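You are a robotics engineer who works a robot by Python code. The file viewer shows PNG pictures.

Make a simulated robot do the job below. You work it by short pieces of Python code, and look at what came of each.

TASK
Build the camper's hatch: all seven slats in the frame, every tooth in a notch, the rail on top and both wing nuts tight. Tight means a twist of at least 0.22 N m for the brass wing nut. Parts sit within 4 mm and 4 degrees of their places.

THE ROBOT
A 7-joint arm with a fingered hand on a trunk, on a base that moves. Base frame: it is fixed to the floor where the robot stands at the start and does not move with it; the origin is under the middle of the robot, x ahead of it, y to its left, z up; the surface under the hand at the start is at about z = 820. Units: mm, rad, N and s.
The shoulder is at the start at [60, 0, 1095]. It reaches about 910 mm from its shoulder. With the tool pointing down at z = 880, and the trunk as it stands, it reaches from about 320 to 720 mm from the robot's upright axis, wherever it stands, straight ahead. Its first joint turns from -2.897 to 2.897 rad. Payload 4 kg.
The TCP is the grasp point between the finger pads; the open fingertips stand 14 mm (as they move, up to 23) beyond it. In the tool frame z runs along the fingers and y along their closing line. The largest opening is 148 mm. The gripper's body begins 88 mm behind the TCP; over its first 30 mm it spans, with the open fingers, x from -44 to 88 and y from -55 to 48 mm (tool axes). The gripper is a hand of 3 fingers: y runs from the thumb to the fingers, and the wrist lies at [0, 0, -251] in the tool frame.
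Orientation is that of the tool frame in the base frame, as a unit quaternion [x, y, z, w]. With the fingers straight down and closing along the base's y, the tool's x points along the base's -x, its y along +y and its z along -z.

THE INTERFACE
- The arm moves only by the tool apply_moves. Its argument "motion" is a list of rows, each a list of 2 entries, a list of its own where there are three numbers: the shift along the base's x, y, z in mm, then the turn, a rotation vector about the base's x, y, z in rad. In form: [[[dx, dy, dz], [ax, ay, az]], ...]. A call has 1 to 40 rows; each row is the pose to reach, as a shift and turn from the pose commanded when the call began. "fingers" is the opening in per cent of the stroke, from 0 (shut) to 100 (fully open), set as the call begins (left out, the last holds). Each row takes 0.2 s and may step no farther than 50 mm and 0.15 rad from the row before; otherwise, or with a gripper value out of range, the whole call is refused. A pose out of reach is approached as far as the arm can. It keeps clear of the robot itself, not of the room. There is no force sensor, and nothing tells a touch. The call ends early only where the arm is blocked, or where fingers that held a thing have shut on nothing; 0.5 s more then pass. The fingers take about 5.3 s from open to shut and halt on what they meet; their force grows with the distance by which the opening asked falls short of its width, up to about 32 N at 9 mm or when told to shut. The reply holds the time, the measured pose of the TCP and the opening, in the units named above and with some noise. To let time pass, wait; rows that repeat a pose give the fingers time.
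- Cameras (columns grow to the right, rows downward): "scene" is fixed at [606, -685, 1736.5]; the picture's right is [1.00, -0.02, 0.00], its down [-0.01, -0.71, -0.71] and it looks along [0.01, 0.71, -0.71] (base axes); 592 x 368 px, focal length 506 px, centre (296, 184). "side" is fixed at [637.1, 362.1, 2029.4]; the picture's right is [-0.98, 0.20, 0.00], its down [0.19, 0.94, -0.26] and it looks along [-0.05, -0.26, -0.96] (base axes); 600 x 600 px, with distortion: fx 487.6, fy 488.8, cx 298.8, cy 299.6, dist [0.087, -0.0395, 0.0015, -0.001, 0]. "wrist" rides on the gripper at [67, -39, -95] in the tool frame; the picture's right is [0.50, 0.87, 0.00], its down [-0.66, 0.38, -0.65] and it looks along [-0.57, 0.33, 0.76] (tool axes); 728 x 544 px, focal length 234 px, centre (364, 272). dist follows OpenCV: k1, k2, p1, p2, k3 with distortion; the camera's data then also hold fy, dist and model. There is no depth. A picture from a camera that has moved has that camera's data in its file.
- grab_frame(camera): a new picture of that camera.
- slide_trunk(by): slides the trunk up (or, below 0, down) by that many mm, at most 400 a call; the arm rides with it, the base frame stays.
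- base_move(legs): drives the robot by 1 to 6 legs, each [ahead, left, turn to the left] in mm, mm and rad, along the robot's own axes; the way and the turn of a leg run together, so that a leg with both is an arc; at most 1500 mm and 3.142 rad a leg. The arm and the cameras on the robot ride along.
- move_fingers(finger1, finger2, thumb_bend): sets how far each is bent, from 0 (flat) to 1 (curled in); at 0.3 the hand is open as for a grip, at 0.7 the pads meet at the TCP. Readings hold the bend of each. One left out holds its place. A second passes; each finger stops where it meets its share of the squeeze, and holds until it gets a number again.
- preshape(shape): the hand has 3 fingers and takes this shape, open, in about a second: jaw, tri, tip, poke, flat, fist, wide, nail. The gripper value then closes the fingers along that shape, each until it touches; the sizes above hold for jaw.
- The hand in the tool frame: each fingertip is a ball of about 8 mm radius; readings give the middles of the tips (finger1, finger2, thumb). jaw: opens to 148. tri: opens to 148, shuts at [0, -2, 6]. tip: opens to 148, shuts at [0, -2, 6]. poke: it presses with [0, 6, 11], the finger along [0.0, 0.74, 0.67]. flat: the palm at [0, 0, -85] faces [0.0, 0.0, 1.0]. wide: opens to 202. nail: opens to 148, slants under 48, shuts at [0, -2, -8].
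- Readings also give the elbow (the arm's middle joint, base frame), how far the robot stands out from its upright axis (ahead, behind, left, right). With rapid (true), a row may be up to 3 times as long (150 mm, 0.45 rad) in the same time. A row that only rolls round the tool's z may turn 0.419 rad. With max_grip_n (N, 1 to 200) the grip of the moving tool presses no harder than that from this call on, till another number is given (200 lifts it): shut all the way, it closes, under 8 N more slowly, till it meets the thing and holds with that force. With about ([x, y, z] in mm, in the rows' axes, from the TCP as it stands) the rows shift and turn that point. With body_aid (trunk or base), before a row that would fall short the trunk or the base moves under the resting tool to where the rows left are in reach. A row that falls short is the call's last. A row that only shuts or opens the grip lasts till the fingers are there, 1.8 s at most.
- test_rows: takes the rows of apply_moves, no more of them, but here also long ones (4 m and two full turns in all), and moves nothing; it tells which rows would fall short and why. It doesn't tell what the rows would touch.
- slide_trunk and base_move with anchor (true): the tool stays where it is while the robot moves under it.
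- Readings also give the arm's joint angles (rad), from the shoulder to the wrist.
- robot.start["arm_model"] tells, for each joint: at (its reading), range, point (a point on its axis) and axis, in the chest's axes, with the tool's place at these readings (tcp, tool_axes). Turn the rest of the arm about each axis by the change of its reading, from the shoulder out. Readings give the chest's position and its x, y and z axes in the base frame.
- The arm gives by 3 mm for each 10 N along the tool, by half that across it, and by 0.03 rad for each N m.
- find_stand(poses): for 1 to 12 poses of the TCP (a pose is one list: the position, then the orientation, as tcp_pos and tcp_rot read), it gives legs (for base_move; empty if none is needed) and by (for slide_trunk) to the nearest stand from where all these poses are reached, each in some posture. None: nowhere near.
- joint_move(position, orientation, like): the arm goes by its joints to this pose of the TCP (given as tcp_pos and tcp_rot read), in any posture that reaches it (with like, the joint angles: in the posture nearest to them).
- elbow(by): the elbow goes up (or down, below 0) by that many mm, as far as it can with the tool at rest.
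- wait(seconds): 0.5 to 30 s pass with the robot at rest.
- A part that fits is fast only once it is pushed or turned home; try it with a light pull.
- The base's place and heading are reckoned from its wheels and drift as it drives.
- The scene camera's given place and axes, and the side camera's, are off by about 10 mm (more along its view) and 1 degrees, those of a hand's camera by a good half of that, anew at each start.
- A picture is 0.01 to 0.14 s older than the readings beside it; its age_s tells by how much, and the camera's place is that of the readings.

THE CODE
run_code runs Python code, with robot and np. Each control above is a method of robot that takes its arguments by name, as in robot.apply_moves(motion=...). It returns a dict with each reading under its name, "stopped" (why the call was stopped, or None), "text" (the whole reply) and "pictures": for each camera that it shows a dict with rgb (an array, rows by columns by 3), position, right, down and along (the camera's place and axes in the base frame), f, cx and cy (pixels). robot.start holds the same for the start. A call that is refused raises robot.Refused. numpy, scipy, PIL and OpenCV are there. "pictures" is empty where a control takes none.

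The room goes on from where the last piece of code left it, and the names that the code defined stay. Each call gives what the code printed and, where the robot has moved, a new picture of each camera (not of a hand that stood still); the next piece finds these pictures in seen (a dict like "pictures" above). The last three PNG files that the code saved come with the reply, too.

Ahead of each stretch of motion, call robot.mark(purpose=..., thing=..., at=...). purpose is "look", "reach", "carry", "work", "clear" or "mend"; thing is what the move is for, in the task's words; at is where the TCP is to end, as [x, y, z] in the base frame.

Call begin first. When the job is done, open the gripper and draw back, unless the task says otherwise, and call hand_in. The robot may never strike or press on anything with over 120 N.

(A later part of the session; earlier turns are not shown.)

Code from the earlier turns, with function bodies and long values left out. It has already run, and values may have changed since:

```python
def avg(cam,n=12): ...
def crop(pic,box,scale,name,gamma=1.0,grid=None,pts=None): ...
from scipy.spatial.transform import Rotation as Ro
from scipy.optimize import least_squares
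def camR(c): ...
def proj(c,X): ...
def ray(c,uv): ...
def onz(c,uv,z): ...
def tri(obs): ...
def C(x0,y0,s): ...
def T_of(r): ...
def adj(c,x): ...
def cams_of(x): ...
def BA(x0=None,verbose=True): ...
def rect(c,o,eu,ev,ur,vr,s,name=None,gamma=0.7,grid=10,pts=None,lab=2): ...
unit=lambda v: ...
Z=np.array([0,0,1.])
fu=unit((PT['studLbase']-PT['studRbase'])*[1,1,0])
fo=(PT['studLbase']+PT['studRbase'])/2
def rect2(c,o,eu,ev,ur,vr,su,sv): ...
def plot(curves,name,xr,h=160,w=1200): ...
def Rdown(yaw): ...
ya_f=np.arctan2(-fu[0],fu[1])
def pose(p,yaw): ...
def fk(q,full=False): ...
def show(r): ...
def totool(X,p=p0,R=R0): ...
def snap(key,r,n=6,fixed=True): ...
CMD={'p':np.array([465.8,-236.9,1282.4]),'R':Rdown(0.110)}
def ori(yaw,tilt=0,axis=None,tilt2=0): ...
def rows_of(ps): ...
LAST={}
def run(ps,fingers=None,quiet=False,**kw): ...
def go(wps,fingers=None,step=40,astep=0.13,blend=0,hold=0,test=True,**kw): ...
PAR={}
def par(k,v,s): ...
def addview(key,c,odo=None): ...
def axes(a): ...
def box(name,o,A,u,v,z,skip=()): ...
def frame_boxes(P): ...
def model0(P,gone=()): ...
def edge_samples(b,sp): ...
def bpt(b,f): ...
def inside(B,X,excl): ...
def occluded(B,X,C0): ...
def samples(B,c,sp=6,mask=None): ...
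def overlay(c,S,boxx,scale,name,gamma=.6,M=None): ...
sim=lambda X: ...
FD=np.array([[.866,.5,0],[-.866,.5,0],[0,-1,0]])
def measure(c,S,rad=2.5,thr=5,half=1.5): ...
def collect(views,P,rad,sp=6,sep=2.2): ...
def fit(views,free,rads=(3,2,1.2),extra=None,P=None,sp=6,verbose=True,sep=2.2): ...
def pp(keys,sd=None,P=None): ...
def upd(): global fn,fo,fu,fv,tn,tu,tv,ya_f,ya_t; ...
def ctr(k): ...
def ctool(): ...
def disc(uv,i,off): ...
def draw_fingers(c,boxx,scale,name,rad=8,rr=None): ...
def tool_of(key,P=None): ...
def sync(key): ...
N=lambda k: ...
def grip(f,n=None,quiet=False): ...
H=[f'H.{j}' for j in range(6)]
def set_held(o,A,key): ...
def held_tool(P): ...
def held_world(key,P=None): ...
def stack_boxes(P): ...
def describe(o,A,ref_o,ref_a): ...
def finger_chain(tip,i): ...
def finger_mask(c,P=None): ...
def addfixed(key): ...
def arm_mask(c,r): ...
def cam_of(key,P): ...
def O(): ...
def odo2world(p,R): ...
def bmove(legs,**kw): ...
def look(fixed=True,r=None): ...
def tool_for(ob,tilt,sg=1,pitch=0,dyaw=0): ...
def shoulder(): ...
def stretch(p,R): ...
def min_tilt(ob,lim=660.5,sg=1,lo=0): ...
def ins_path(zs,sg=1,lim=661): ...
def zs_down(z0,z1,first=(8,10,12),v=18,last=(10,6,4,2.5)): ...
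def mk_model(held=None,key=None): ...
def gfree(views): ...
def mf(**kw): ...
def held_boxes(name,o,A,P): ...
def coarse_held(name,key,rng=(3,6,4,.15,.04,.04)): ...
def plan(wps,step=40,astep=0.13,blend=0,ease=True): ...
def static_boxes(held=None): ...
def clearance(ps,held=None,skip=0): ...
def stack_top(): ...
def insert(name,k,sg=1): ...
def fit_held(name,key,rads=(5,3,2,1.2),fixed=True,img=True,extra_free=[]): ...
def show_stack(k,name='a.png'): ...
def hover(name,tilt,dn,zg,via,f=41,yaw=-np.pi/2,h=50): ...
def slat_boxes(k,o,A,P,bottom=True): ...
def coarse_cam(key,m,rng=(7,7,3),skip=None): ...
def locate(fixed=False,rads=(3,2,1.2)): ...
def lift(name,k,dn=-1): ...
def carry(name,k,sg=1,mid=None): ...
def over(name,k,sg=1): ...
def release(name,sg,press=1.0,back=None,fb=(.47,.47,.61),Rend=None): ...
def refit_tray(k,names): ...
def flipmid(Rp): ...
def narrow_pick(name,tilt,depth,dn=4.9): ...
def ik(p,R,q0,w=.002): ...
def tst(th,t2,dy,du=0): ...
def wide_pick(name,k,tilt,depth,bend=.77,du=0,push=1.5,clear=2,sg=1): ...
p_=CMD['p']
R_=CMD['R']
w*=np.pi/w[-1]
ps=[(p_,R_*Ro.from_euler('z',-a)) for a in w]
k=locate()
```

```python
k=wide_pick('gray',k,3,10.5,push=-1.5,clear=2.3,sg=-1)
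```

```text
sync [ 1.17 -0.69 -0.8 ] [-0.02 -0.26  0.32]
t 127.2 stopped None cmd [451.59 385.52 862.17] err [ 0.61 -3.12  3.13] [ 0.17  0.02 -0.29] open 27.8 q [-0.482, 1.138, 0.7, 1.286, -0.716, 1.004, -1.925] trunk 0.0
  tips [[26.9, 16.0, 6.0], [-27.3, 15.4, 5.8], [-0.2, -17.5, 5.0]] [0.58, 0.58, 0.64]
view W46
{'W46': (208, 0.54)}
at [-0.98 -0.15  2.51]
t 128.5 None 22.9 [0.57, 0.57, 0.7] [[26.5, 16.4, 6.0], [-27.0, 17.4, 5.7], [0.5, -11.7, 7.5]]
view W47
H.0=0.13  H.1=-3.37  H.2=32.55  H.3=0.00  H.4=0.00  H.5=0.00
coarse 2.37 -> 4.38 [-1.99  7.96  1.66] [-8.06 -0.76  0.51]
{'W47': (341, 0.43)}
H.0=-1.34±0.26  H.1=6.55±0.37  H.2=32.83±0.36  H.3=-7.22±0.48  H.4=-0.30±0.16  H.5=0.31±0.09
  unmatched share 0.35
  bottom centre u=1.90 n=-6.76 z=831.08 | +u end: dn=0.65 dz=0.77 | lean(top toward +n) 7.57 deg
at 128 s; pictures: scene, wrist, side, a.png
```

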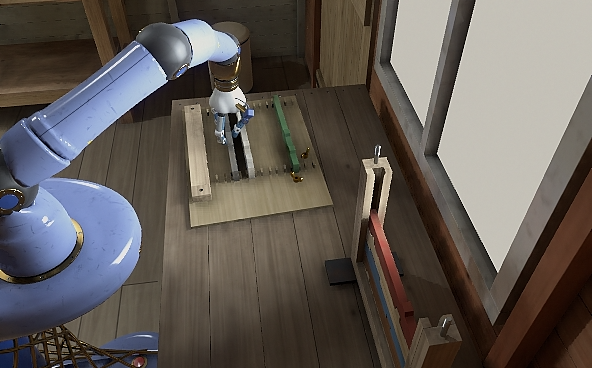

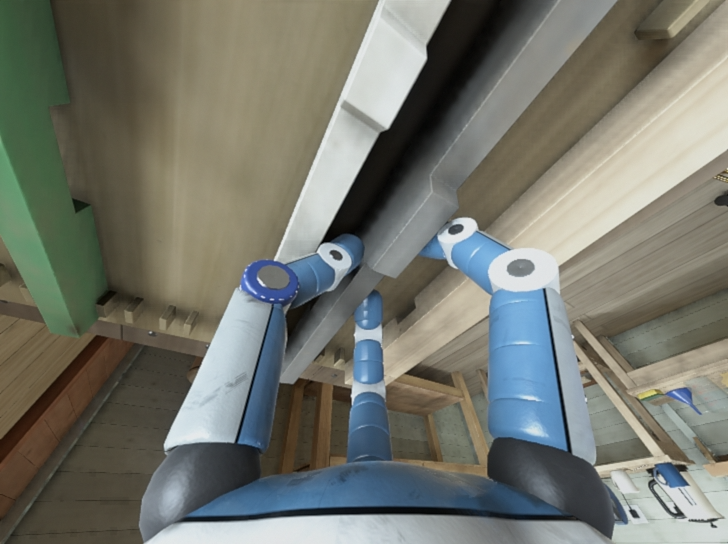

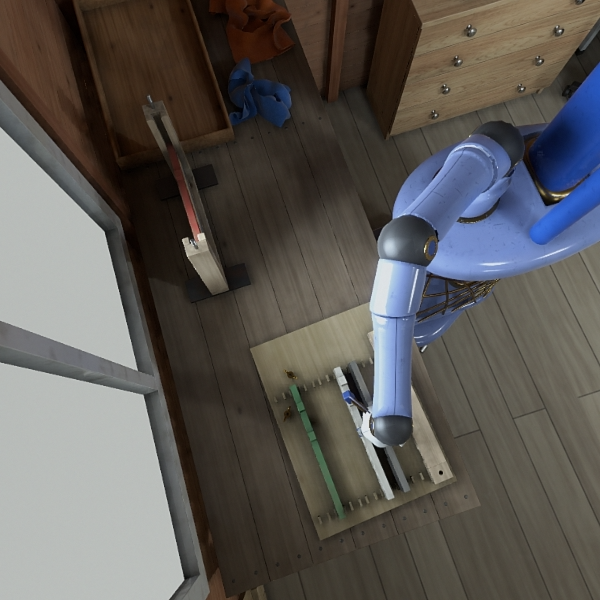

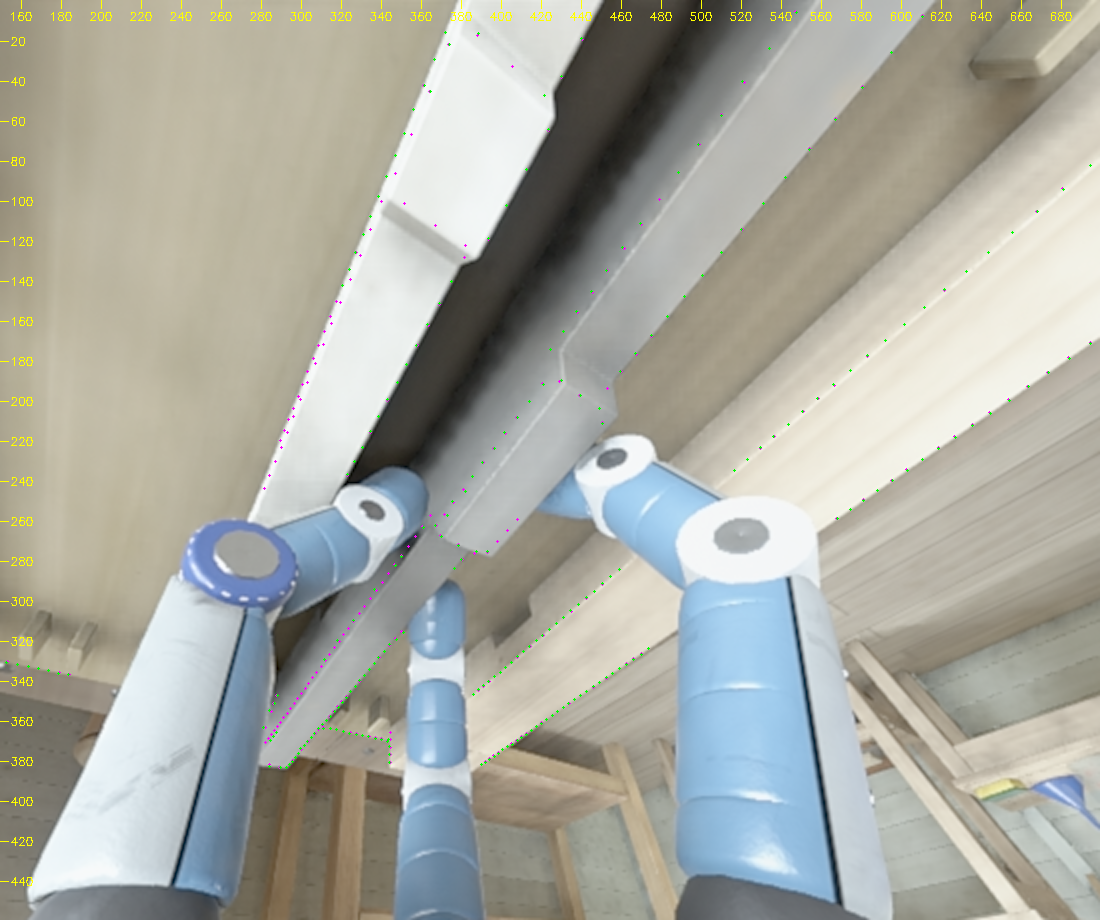

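```python
robot.mark(purpose="carry",thing="gray slat",at=list(fo+Z*(stack_top()+30)))
p=CMD['p']; r=run([(p+tn*2.5,CMD['R']),(p+tn*3.5+Z*1,CMD['R']),(p+tn*4+Z*5,CMD['R'])])
k=look()
set_held(ctr('gray')+Z*PAR['zt'],axes(PAR['gray.a']),'W46'); PAR['H.1']=1; PAR['H.3']=.08
coarse_held('gray',k,(1.5,3,2,.08,.03,.03)); fit_held('gray',k,rads=(2,1.2)); describe(*held_world(k),ctr('gray'),PAR['gray.a'])
```

```text
t 129.4 stopped None cmd [455.53 386.24 867.17] err [ 2.07 -3.94 -0.67] [ 0.16  0.19 -0.21] open 22.8 q [-0.478, 1.143, 0.703, 1.265, -0.709, 1.021, -1.943] trunk 0.0
  tips [[26.5, 16.4, 6.0], [-27.0, 17.4, 5.7], [0.2, -10.0, 7.5]] [0.57, 0.57, 0.7]
view W48
coarse 3.89 -> 4.29 [ 0.07 -0.01 -0.52] [-3.93 -0.59  0.42]
{'W48': (351, 0.53), 'SW48': (1258, 0.3), 'DW48': (1010, 0.3)}
H.0=-0.12±0.15  H.1=2.11±0.20  H.2=31.99±0.22  H.3=1.76±0.30  H.4=-0.37±0.09  H.5=0.23±0.07
  unmatched share 0.16
  bottom centre u=0.01 n=-0.96 z=834.53 | +u end: dn=0.32 dz=0.94 | lean(top toward +n) -1.25 deg
at 129 s; pictures: scene, wrist, side, a.png
```

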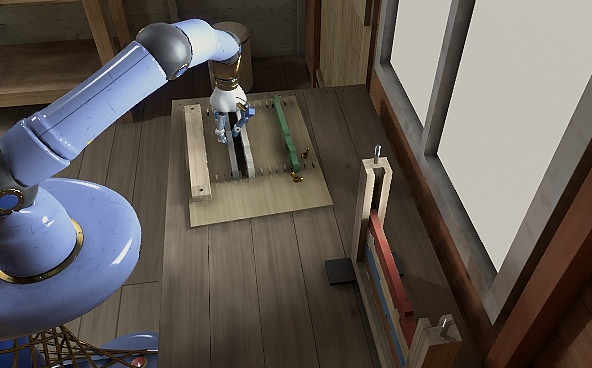

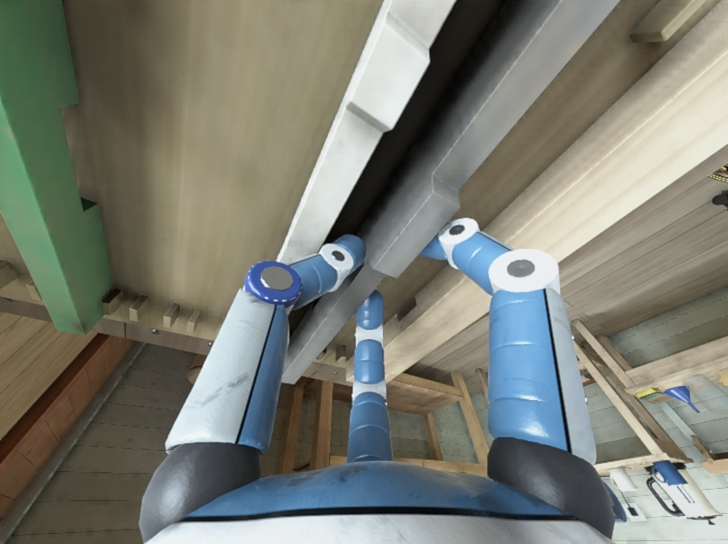

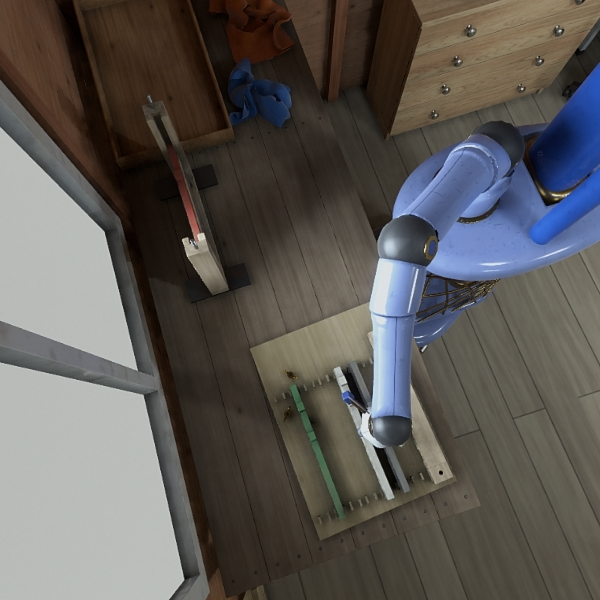

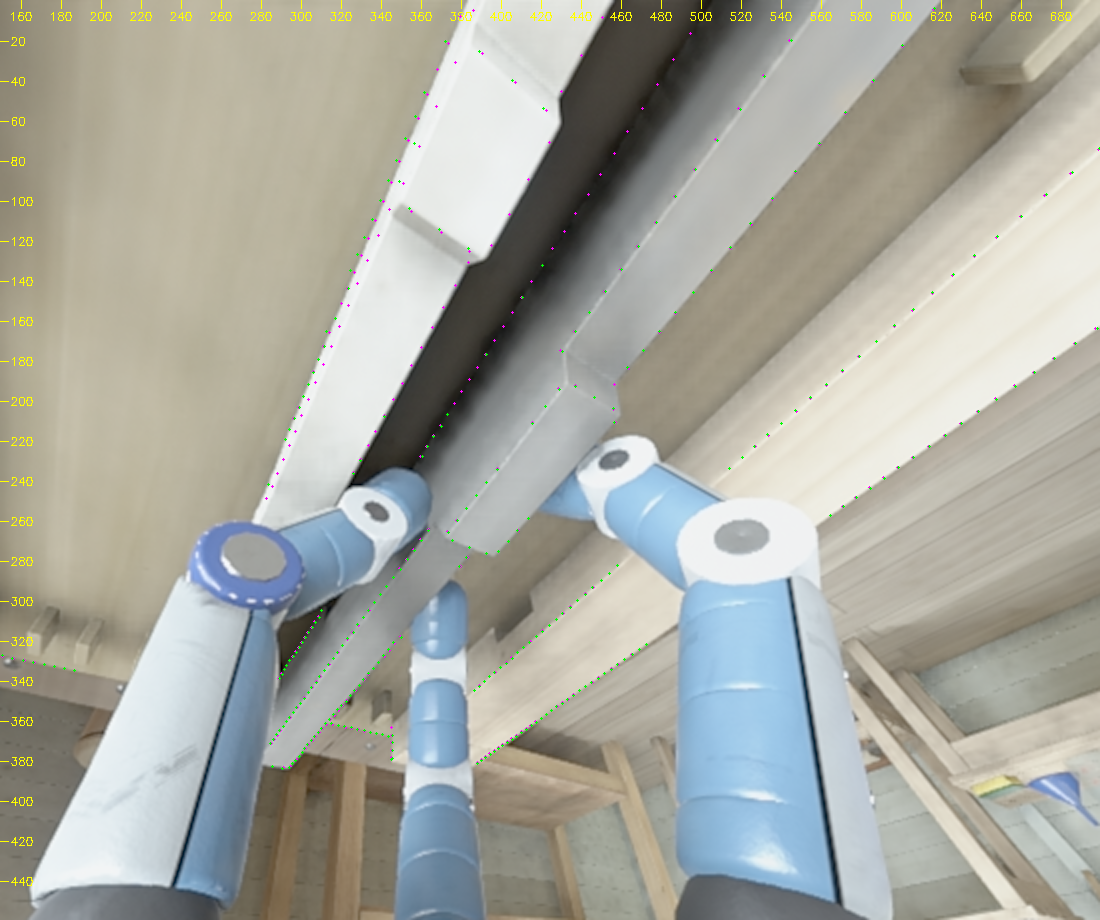

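```python
mf(thumb_bend=.78)
k=lift('gray',k,dn=1.5)
```

```text
t 130.3 None 22.7 [0.56, 0.56, 0.71] [[27.5, 20.4, 6.0], [-27.2, 20.6, 5.4], [-0.4, -7.5, 5.2]]
sync [-0.17 -0.28 -0.82] [ 0.17  0.23 -0.09]
t 131.9 stopped None cmd [456.78 378.09 931.35] err [ 2.32 -4.09 -0.05] [-0.1   0.03 -0.11] open 22.7 q [-0.435, 1.021, 0.75, 1.302, -0.656, 1.108, -1.963] trunk 0.0
  tips [[27.5, 20.4, 6.0], [-27.2, 20.6, 5.4], [-0.4, -7.5, 5.2]] [0.56, 0.56, 0.71]
view W49
coarse 2.87 -> 5.42 [-0.2   2.55 -1.93] [ 6.87  0.21 -0.11]
{'W49': (463, 0.45), 'SW49': (1258, 0.3), 'DW49': (1012, 0.3)}
H.0=-0.86±0.17  H.1=1.63±0.15  H.2=30.91±0.25  H.3=10.49±0.24  H.4=-0.45±0.10  H.5=0.31±0.07
  unmatched share 0.08
  bottom centre u=-7.55 n=0.08 z=901.78 | +u end: dn=0.42 dz=0.75 | lean(top toward +n) -9.88 deg
at 132 s; pictures: scene, wrist, side, a.png
```

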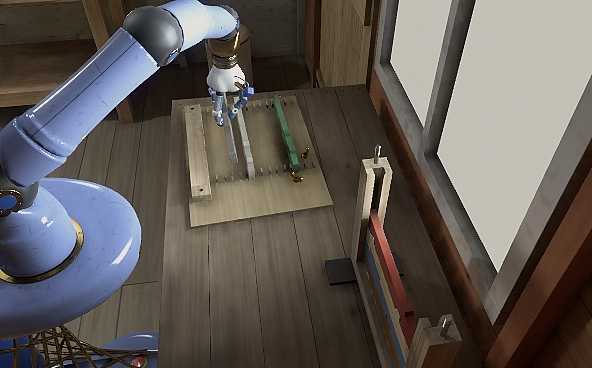

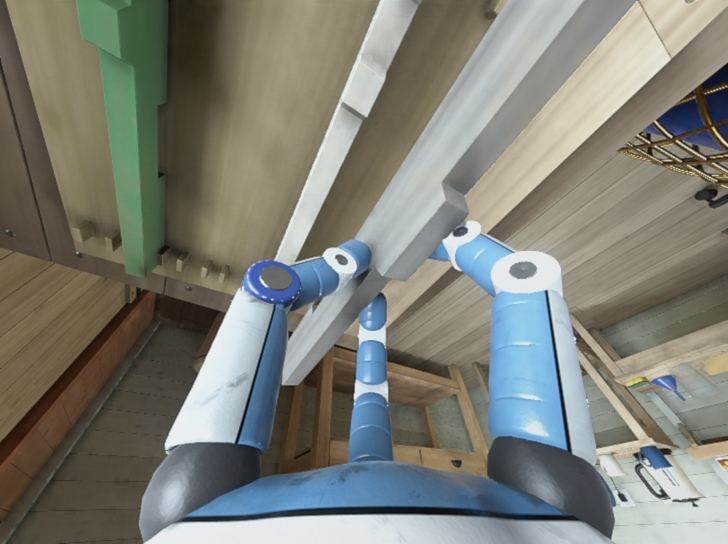

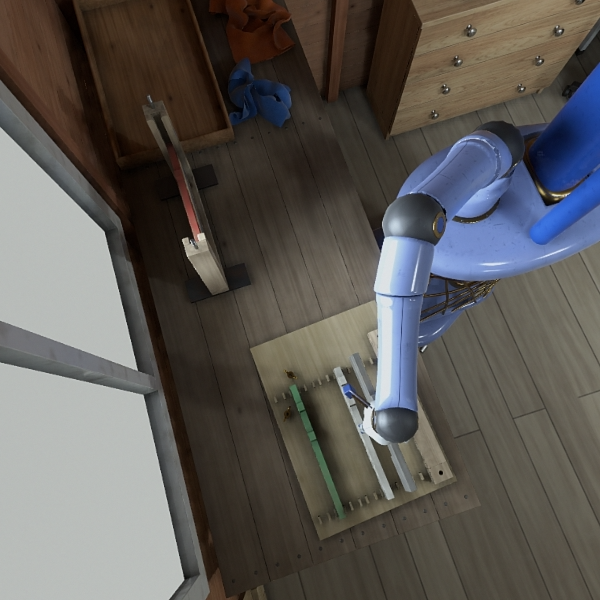

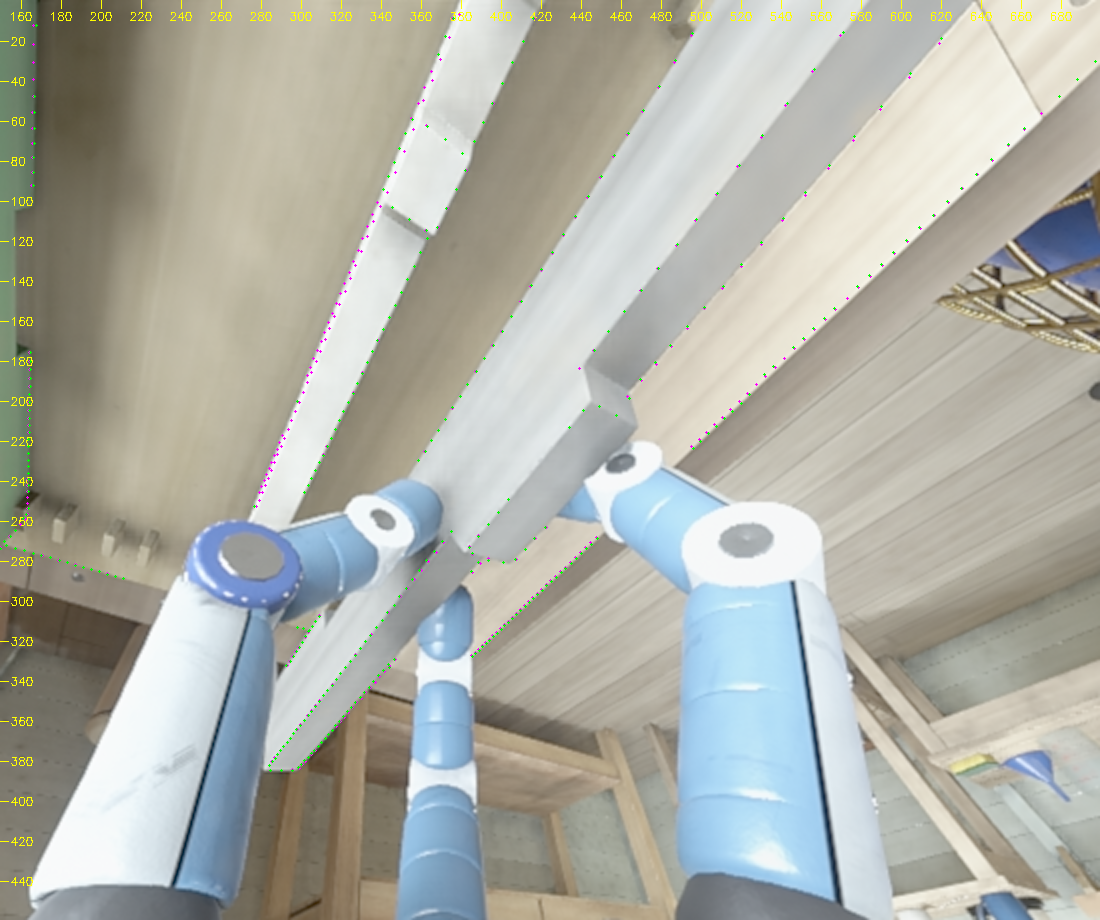

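```python
def flipmid(Rp):
    R0_=CMD['R']; rz=lambda a: Ro.from_euler('z',a)
    return [(np.array([500,230,1000.]),rz(-1.0)*R0_),(np.array([530,60,1070.]),rz(1.1)*Rp),(np.array([620,-100,1135.]),Rp)]
k=carry('gray',k,-1,flipmid)
assert LAST['q']<.45
k=over('gray',k,-1)
```

```text
sync [ 0.56 -0.12  1.2 ] [-0.16  0.07  0.04]
(23, 'cheekNR')
would fall short: row 26, 27, 28, 29, 30, 31 (row 26: joint 6, 7 at its end (1 is at the shoulder); short by 14.0 mm and 2.601 rad; another posture of the arm reaches the last pose; with body_aid the robot looks for a place from which the rows are in reach)
fingertips at the last pose, as now bent (base frame): [[744.0, -166.0, 1158.0], [751.0, -220.0, 1158.0], [721.0, -196.0, 1153.0]]
Traceback (most recent call last):
  File "code67", line 5, in <module>
    k=carry('gray',k,-1,flipmid)
  File "code52", line 13, in carry
    go(wps,step=38,blend=1.0)
    ~~^^^^^^^^^^^^^^^^^^^^^^^
  File "code19", line 42, in go
    if 'every row is in reach' not in t['text']: print(t['text']); raise RuntimeError('reach')
                                                                   ^^^^^^^^^^^^^^^^^^^^^^^^^^^
RuntimeError: reach
at 132 s; pictures: scene, wrist, side
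```

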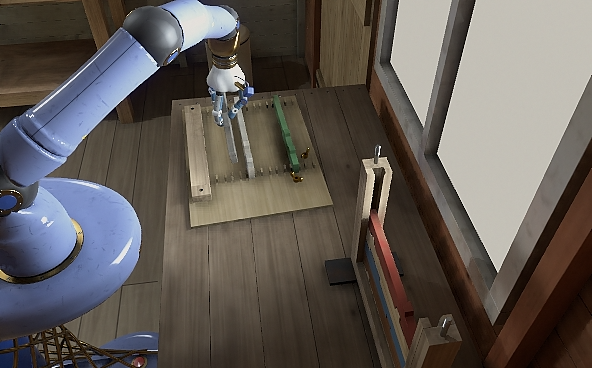

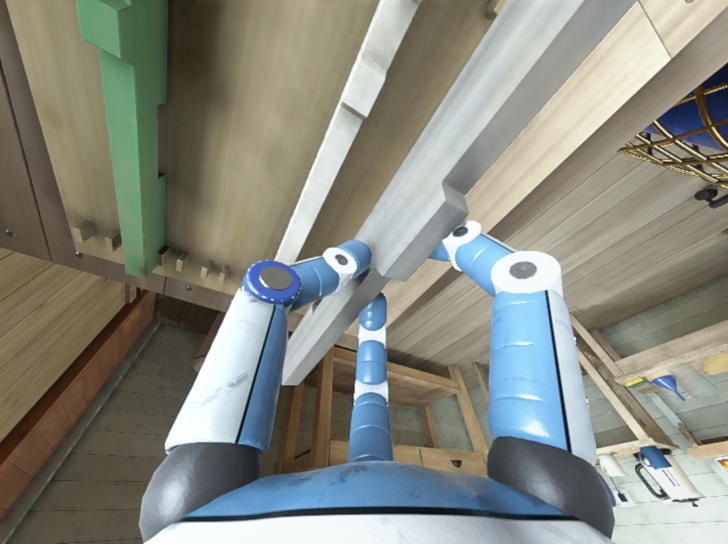

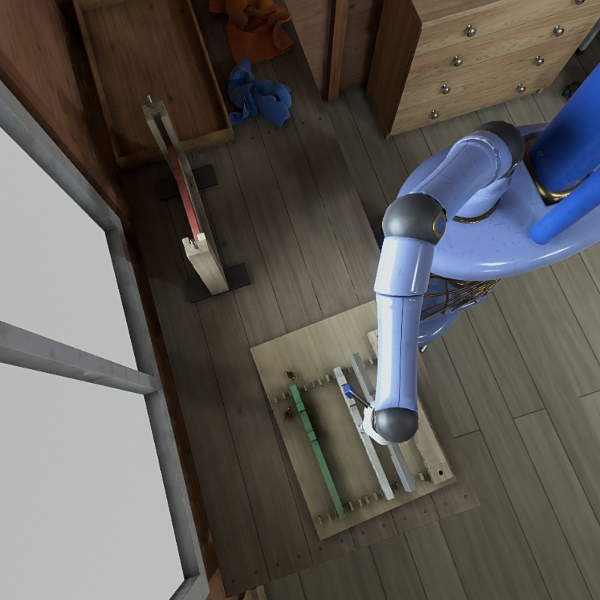

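```python
def rows_of(ps):
    out=[]; prev=np.zeros(3)
    for p,R in ps:
        v=(R*CMD['R'].inv()).as_rotvec(); a=np.linalg.norm(v)
        if a>1e-6: v=min((v+v/a*2*np.pi*j for j in (-1,0,1)),key=lambda w:np.linalg.norm(w-prev))
        prev=v; out.append([[float(x) for x in p-CMD['p']],[float(x) for x in v]])
    return out
k=carry('gray',k,-1,flipmid)
assert LAST['q']<.45
k=over('gray',k,-1)
```

```text
sync [0. 0. 0.] [0. 0. 0.]
(23, 'cheekNR')
t 138.5 stopped None cmd [ 725.62 -192.63 1159.73] err [ 2.18 -1.47 -0.63] [0.08 0.46 0.09] open 22.7 q [0.44, 0.578, 0.204, 1.154, -0.044, 1.208, -0.286] trunk 0.0
  tips [[27.5, 20.4, 6.0], [-27.2, 20.6, 5.4], [-0.4, -7.5, 5.2]] [0.56, 0.56, 0.71]
view W50
coarse cam 3.51 -> 4.51 [-2.24  1.04  0.5 ]
{'W50': (444, 0.46), 'SW50': (780, 0.33), 'DW50': (1059, 0.33)}
H.0=-0.68±0.21  H.1=1.56±0.18  H.2=30.78±0.28  H.3=10.57±0.26  H.4=-0.46±0.12  H.5=0.40±0.09  B2:o0=-1.79±0.75  B2:o1=1.94±1.22  B2:o2=0.14±0.08
  unmatched share 0.17
  bottom centre u=2.64 n=-49.22 z=1130.03 | +u end: dn=-0.21 dz=0.40 | lean(top toward +n) 0.52 deg
stretch 629.7520391370805 0.0
sync [ 0.82  2.48 -0.01] [0.09 0.45 0.17]
t 140.1 stopped None cmd [ 775.33 -186.72 1153.54] err [ 1.07 -5.38 -0.44] [ 0.03 -0.26 -0.5 ] open 22.7 q [0.382, 0.757, 0.19, 0.866, -0.068, 1.302, -0.257] trunk 0.0
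  tips [[27.5, 20.4, 6.0], [-27.2, 20.6, 5.4], [-0.4, -7.5, 5.2]] [0.56, 0.56, 0.71]
view W51
{'W51': (460, 0.47), 'SW51': (878, 0.36), 'DW51': (962, 0.33)}
H.0=-0.99±0.20  H.1=1.61±0.15  H.2=31.10±0.27  H.3=10.68±0.24  H.4=-0.48±0.12  H.5=0.37±0.08  B2:o0=-2.55±0.77  B2:o1=-1.51±1.26  B2:o2=0.43±0.08
  unmatched share 0.14
  bottom centre u=-0.21 n=-0.96 z=1123.54 | +u end: dn=0.34 dz=0.11 | lean(top toward +n) -0.10 deg
at 140 s; pictures: scene, wrist, side, a.png
```

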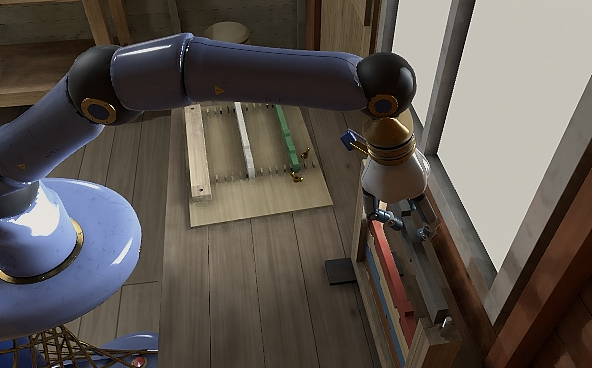

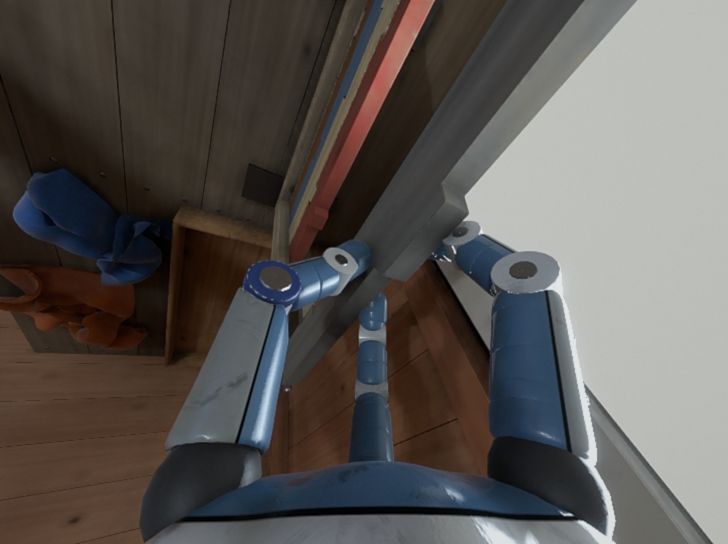

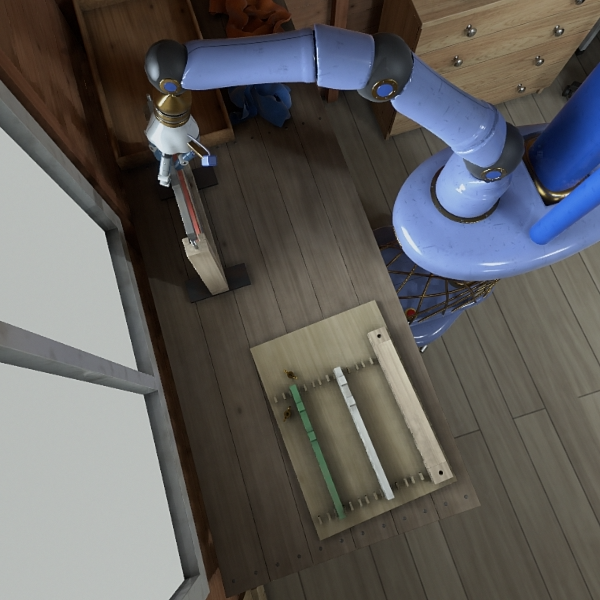

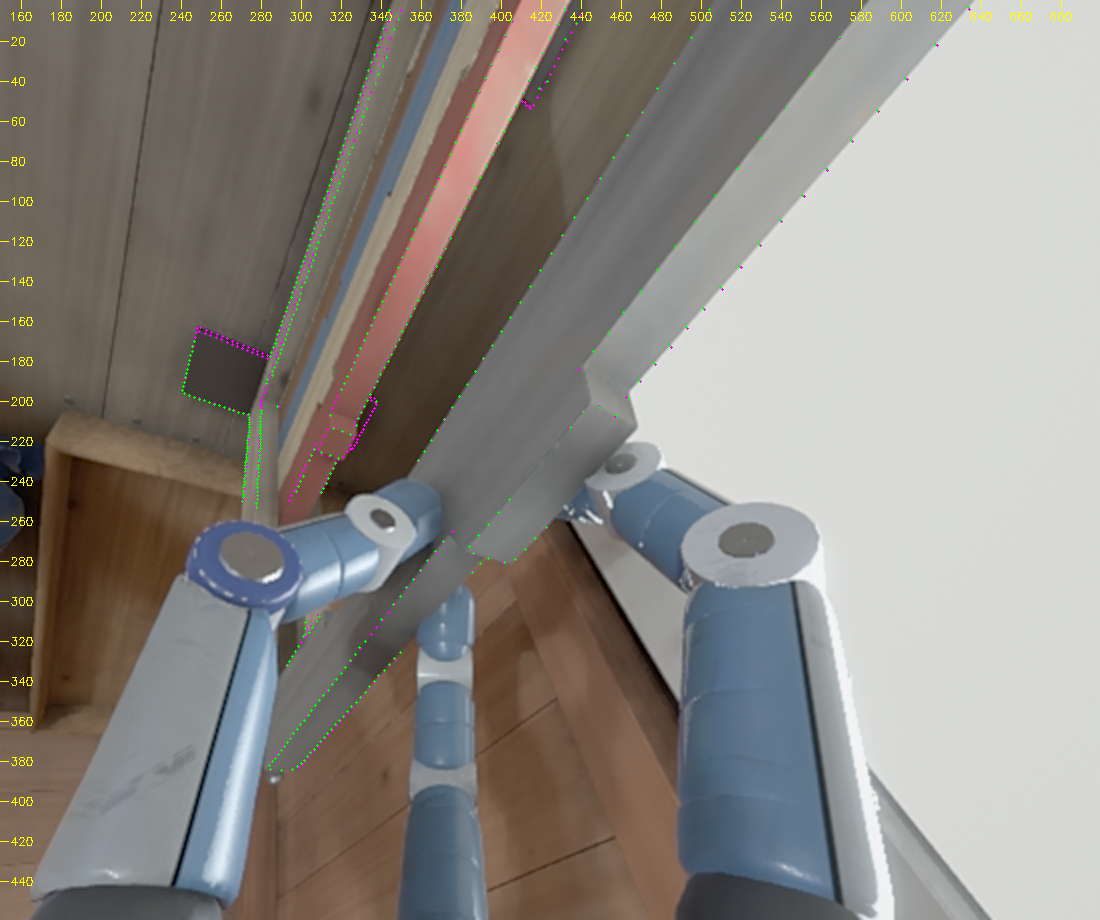

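```python
k=insert('gray',k,-1)
```

```text
sync [-1.2  -0.06 -0.13] [ 0.1  -0.2  -0.15]
t 141.5 stopped None cmd [ 775.11 -186.45 1129.89] err [ 2.79 -5.55 -0.49] [-0.02 -0.15 -0.48] open 22.7 q [0.386, 0.759, 0.188, 0.934, -0.066, 1.23, -0.257] trunk 0.0
  tips [[27.5, 20.4, 6.0], [-27.2, 20.6, 5.4], [-0.4, -7.5, 5.2]] [0.56, 0.56, 0.71]
view W52
{'W52': (434, 0.41), 'SW52': (801, 0.36), 'DW52': (953, 0.34)}
H.0=-1.02±0.19  H.1=1.58±0.15  H.2=31.17±0.24  H.3=10.83±0.24  H.4=-0.42±0.11  H.5=0.23±0.08  B2:o0=-3.47±0.75  B2:o1=0.38±1.23  B2:o2=0.28±0.08
  unmatched share 0.07
  bottom centre u=-0.28 n=0.16 z=1099.88 | +u end: dn=0.07 dz=0.20 | lean(top toward +n) -0.03 deg
sync [ 0.11 -0.23 -0.07] [ 0.05 -0.16 -0.17]
t 143.6 stopped None cmd [ 775.04 -186.39 1040.43] err [ 2.06 -5.01  0.07] [-0.05 -0.01  0.14] open 22.7 q [0.394, 0.799, 0.182, 1.138, -0.068, 0.988, -0.269] trunk 0.0
  tips [[27.5, 20.4, 6.0], [-27.2, 20.6, 5.4], [0.2, -6.2, 5.3]] [0.56, 0.56, 0.71]
view W53
{'W53': (319, 0.47), 'SW53': (453, 0.33), 'DW53': (933, 0.31)}
H.0=-1.00±0.20  H.1=1.43±0.20  H.2=30.28±0.25  H.3=11.89±0.29  H.4=-0.82±0.17  H.5=0.60±0.12  B2:o0=-2.21±0.82  B2:o1=-0.64±1.35  B2:o2=0.24±0.09
  unmatched share 0.29
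  bottom centre u=-0.48 n=-0.66 z=1012.20 | +u end: dn=0.05 dz=-0.90 | lean(top toward +n) 1.03 deg
seat at 1010.6925639910356
at 144 s; pictures: scene, wrist, side, a.png
```

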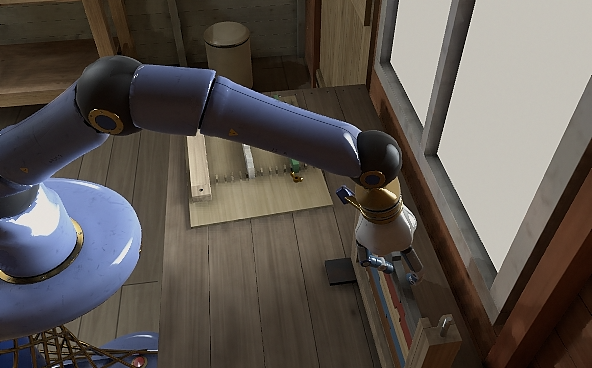

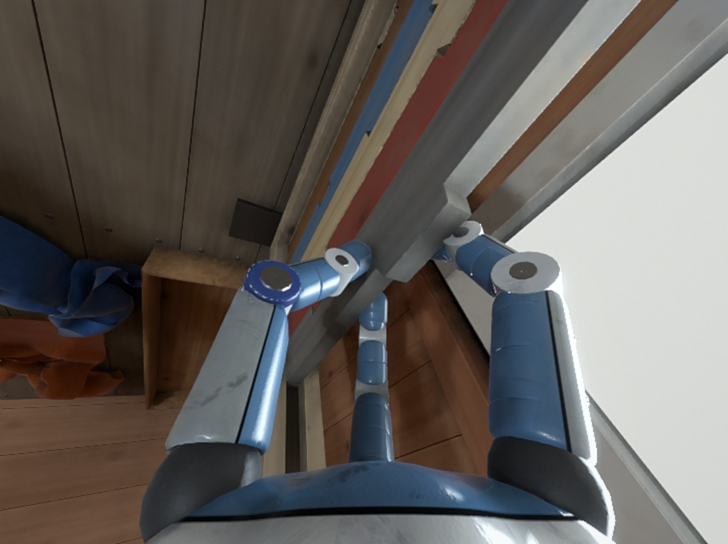

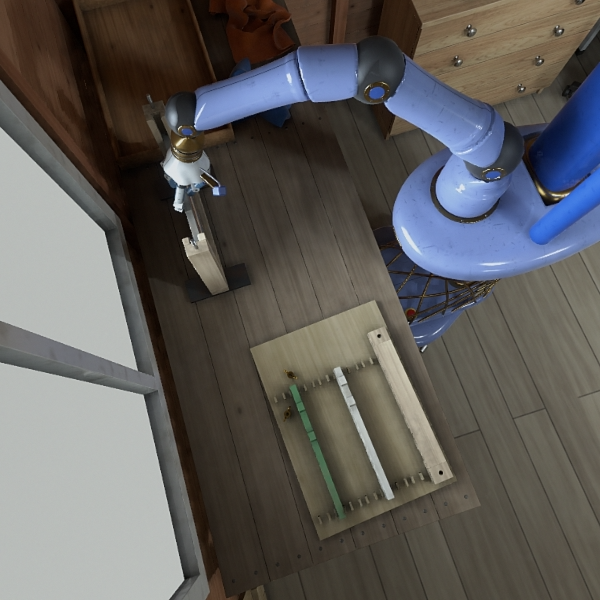

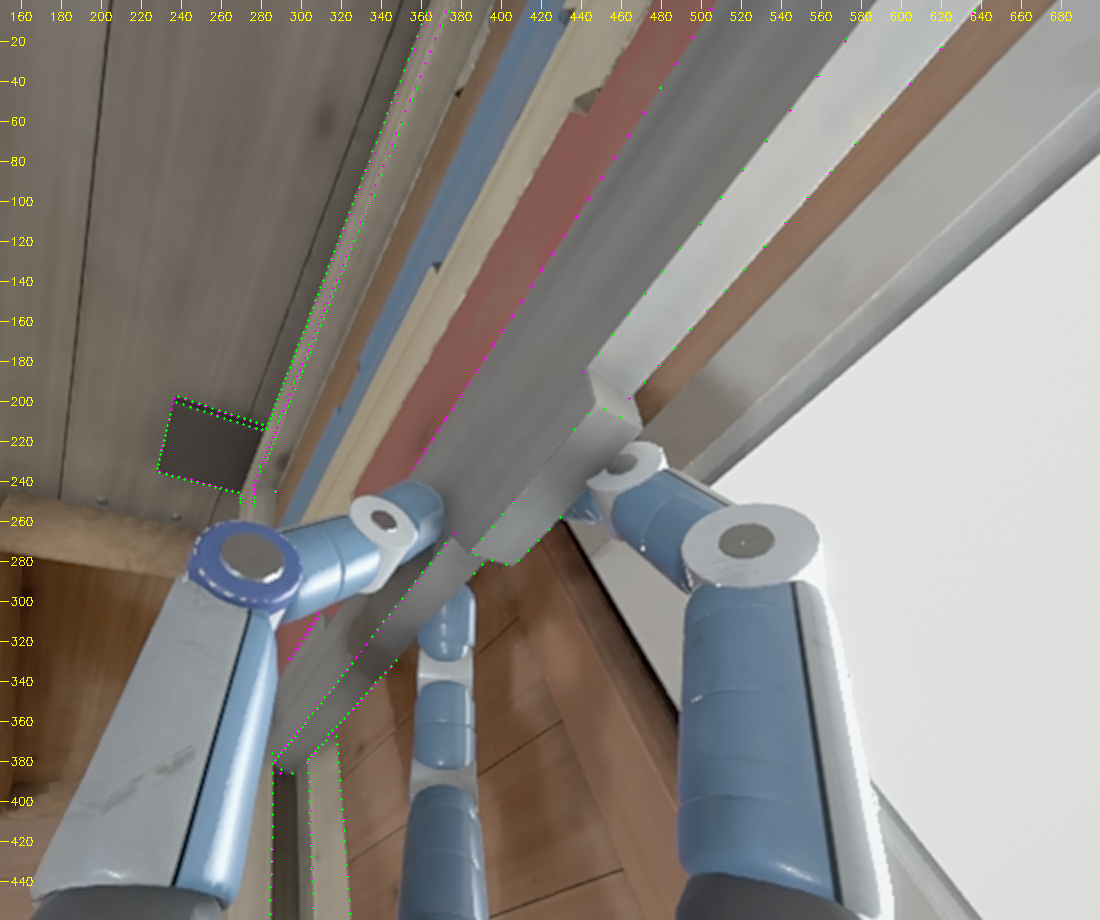

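```python
k=release('gray',-1,0)
robot.mark(purpose="reach",thing="green slat",at=list(ctr('green')+Z*855))
sync(k)
g,Rg=hover('green',7,0.5,PAR['zt']+PAR['green.h']-7,[(np.array([610,150,1000.]),None)],f=32.4)
k=locate(); refit_tray(k,['tray','rail','white','green']); print(tool_of(k)[0]-g)
assert np.linalg.norm((tool_of(k)[0]-g)[:2])<5
k=wide_pick('green',k,7,11,bend=.77)
```

```text
t 144.6 None 51.8 [0.47, 0.47, 0.61] [[44.3, 25.9, 6.4], [-43.7, 25.7, 6.8], [-0.2, -24.9, 6.2]]
t 146.9 stopped None cmd [ 647.48 -182.81 1085.43] err [ 0.82 -4.99 -1.83] [-0.13  0.07  0.13] open 51.8 q [0.536, 0.38, 0.246, 1.709, -0.017, 0.84, -0.325] trunk 0.0
  tips [[44.3, 25.9, 6.4], [-43.7, 25.7, 6.8], [-0.2, -24.9, 6.2]] [0.47, 0.47, 0.61]
view W54
coarse cam 4.63 -> 4.81 [ 0.43  0.26 -1.54]
{'W54': (512, 0.24), 'SW54': (711, 0.32), 'DW54': (1075, 0.31)}
B2:o0=-1.30±0.78  B2:o1=0.73±1.33  B2:o2=0.16±0.09
sync [ 0.65 -0.67 -1.99] [-0.04  0.01  0.17]
(27, 'green.t1')
t 150.9 stopped None cmd [602.78 411.14 904.62] err [ 0.12 -3.94  2.88] [-0.3  -0.03  0.01] open 47.4 q [-0.686, 1.274, 0.223, 0.62, -0.318, 1.178, 0.782] trunk 0.0
  tips [[27.0, 15.1, 6.8], [-28.1, 16.3, 6.2], [0.0, -31.2, 6.2]] [0.57, 0.57, 0.57]
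view W55
coarse cam 4.85 -> 4.95 [-0.3  -0.18  0.19]
{'W55': (479, 0.45)}
B2:o0=-1.48±0.88  B2:o1=1.00±0.96  B2:o2=0.19±0.07
{'W55': (485, 0.29)}
tray.x=507.37±0.52  tray.y=344.56±0.66  tray.a=10.10±0.11  rail.x=367.09±0.68  rail.y=350.33±0.96  rail.a=10.16±0.20  white.x=489.87±0.53  white.y=391.77±0.58  white.a=10.23±0.08  green.x=602.08±0.53  green.y=410.74±0.54  green.a=10.18±0.08
[-3.18  0.43 52.53]
sync [-3.18  0.43  2.53] [-0.26 -0.11  0.16]
t 152.7 stopped None cmd [599.46 410.27 854.64] err [ 4.44 -3.87 -0.44] [ 0.23 -0.14 -0.41] open 47.4 q [-0.684, 1.356, 0.211, 0.616, -0.318, 1.093, 0.792] trunk 0.0
  tips [[27.0, 15.1, 6.8], [-28.1, 16.3, 6.2], [0.0, -31.2, 6.2]] [0.57, 0.57, 0.57]
view W56
{'W56': (282, 0.41)}
at [ 1.59 -0.33 -0.56]
t 154.0 None 23.8 [0.57, 0.57, 0.69] [[27.0, 16.7, 6.3], [-28.0, 16.4, 6.0], [-0.8, -9.7, 5.8]]
view W57
H.0=0.54  H.1=-1.59  H.2=22.04  H.3=0.00  H.4=0.00  H.5=0.00
coarse 2.02 -> 4.08 [-0.75  3.27  1.69] [ 0.44 -0.15  0.08]
{'W57': (315, 0.4)}
H.0=-0.36±1.17  H.1=0.72±0.80  H.2=23.63±0.96  H.3=2.02±0.76  H.4=-0.34±0.22  H.5=0.29±0.12
  unmatched share 0.17
  bottom centre u=-0.37 n=-0.42 z=831.24 | +u end: dn=0.67 dz=-0.93 | lean(top toward +n) 2.13 deg
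at 154 s; pictures: scene, wrist, side, b.png, a.png
```

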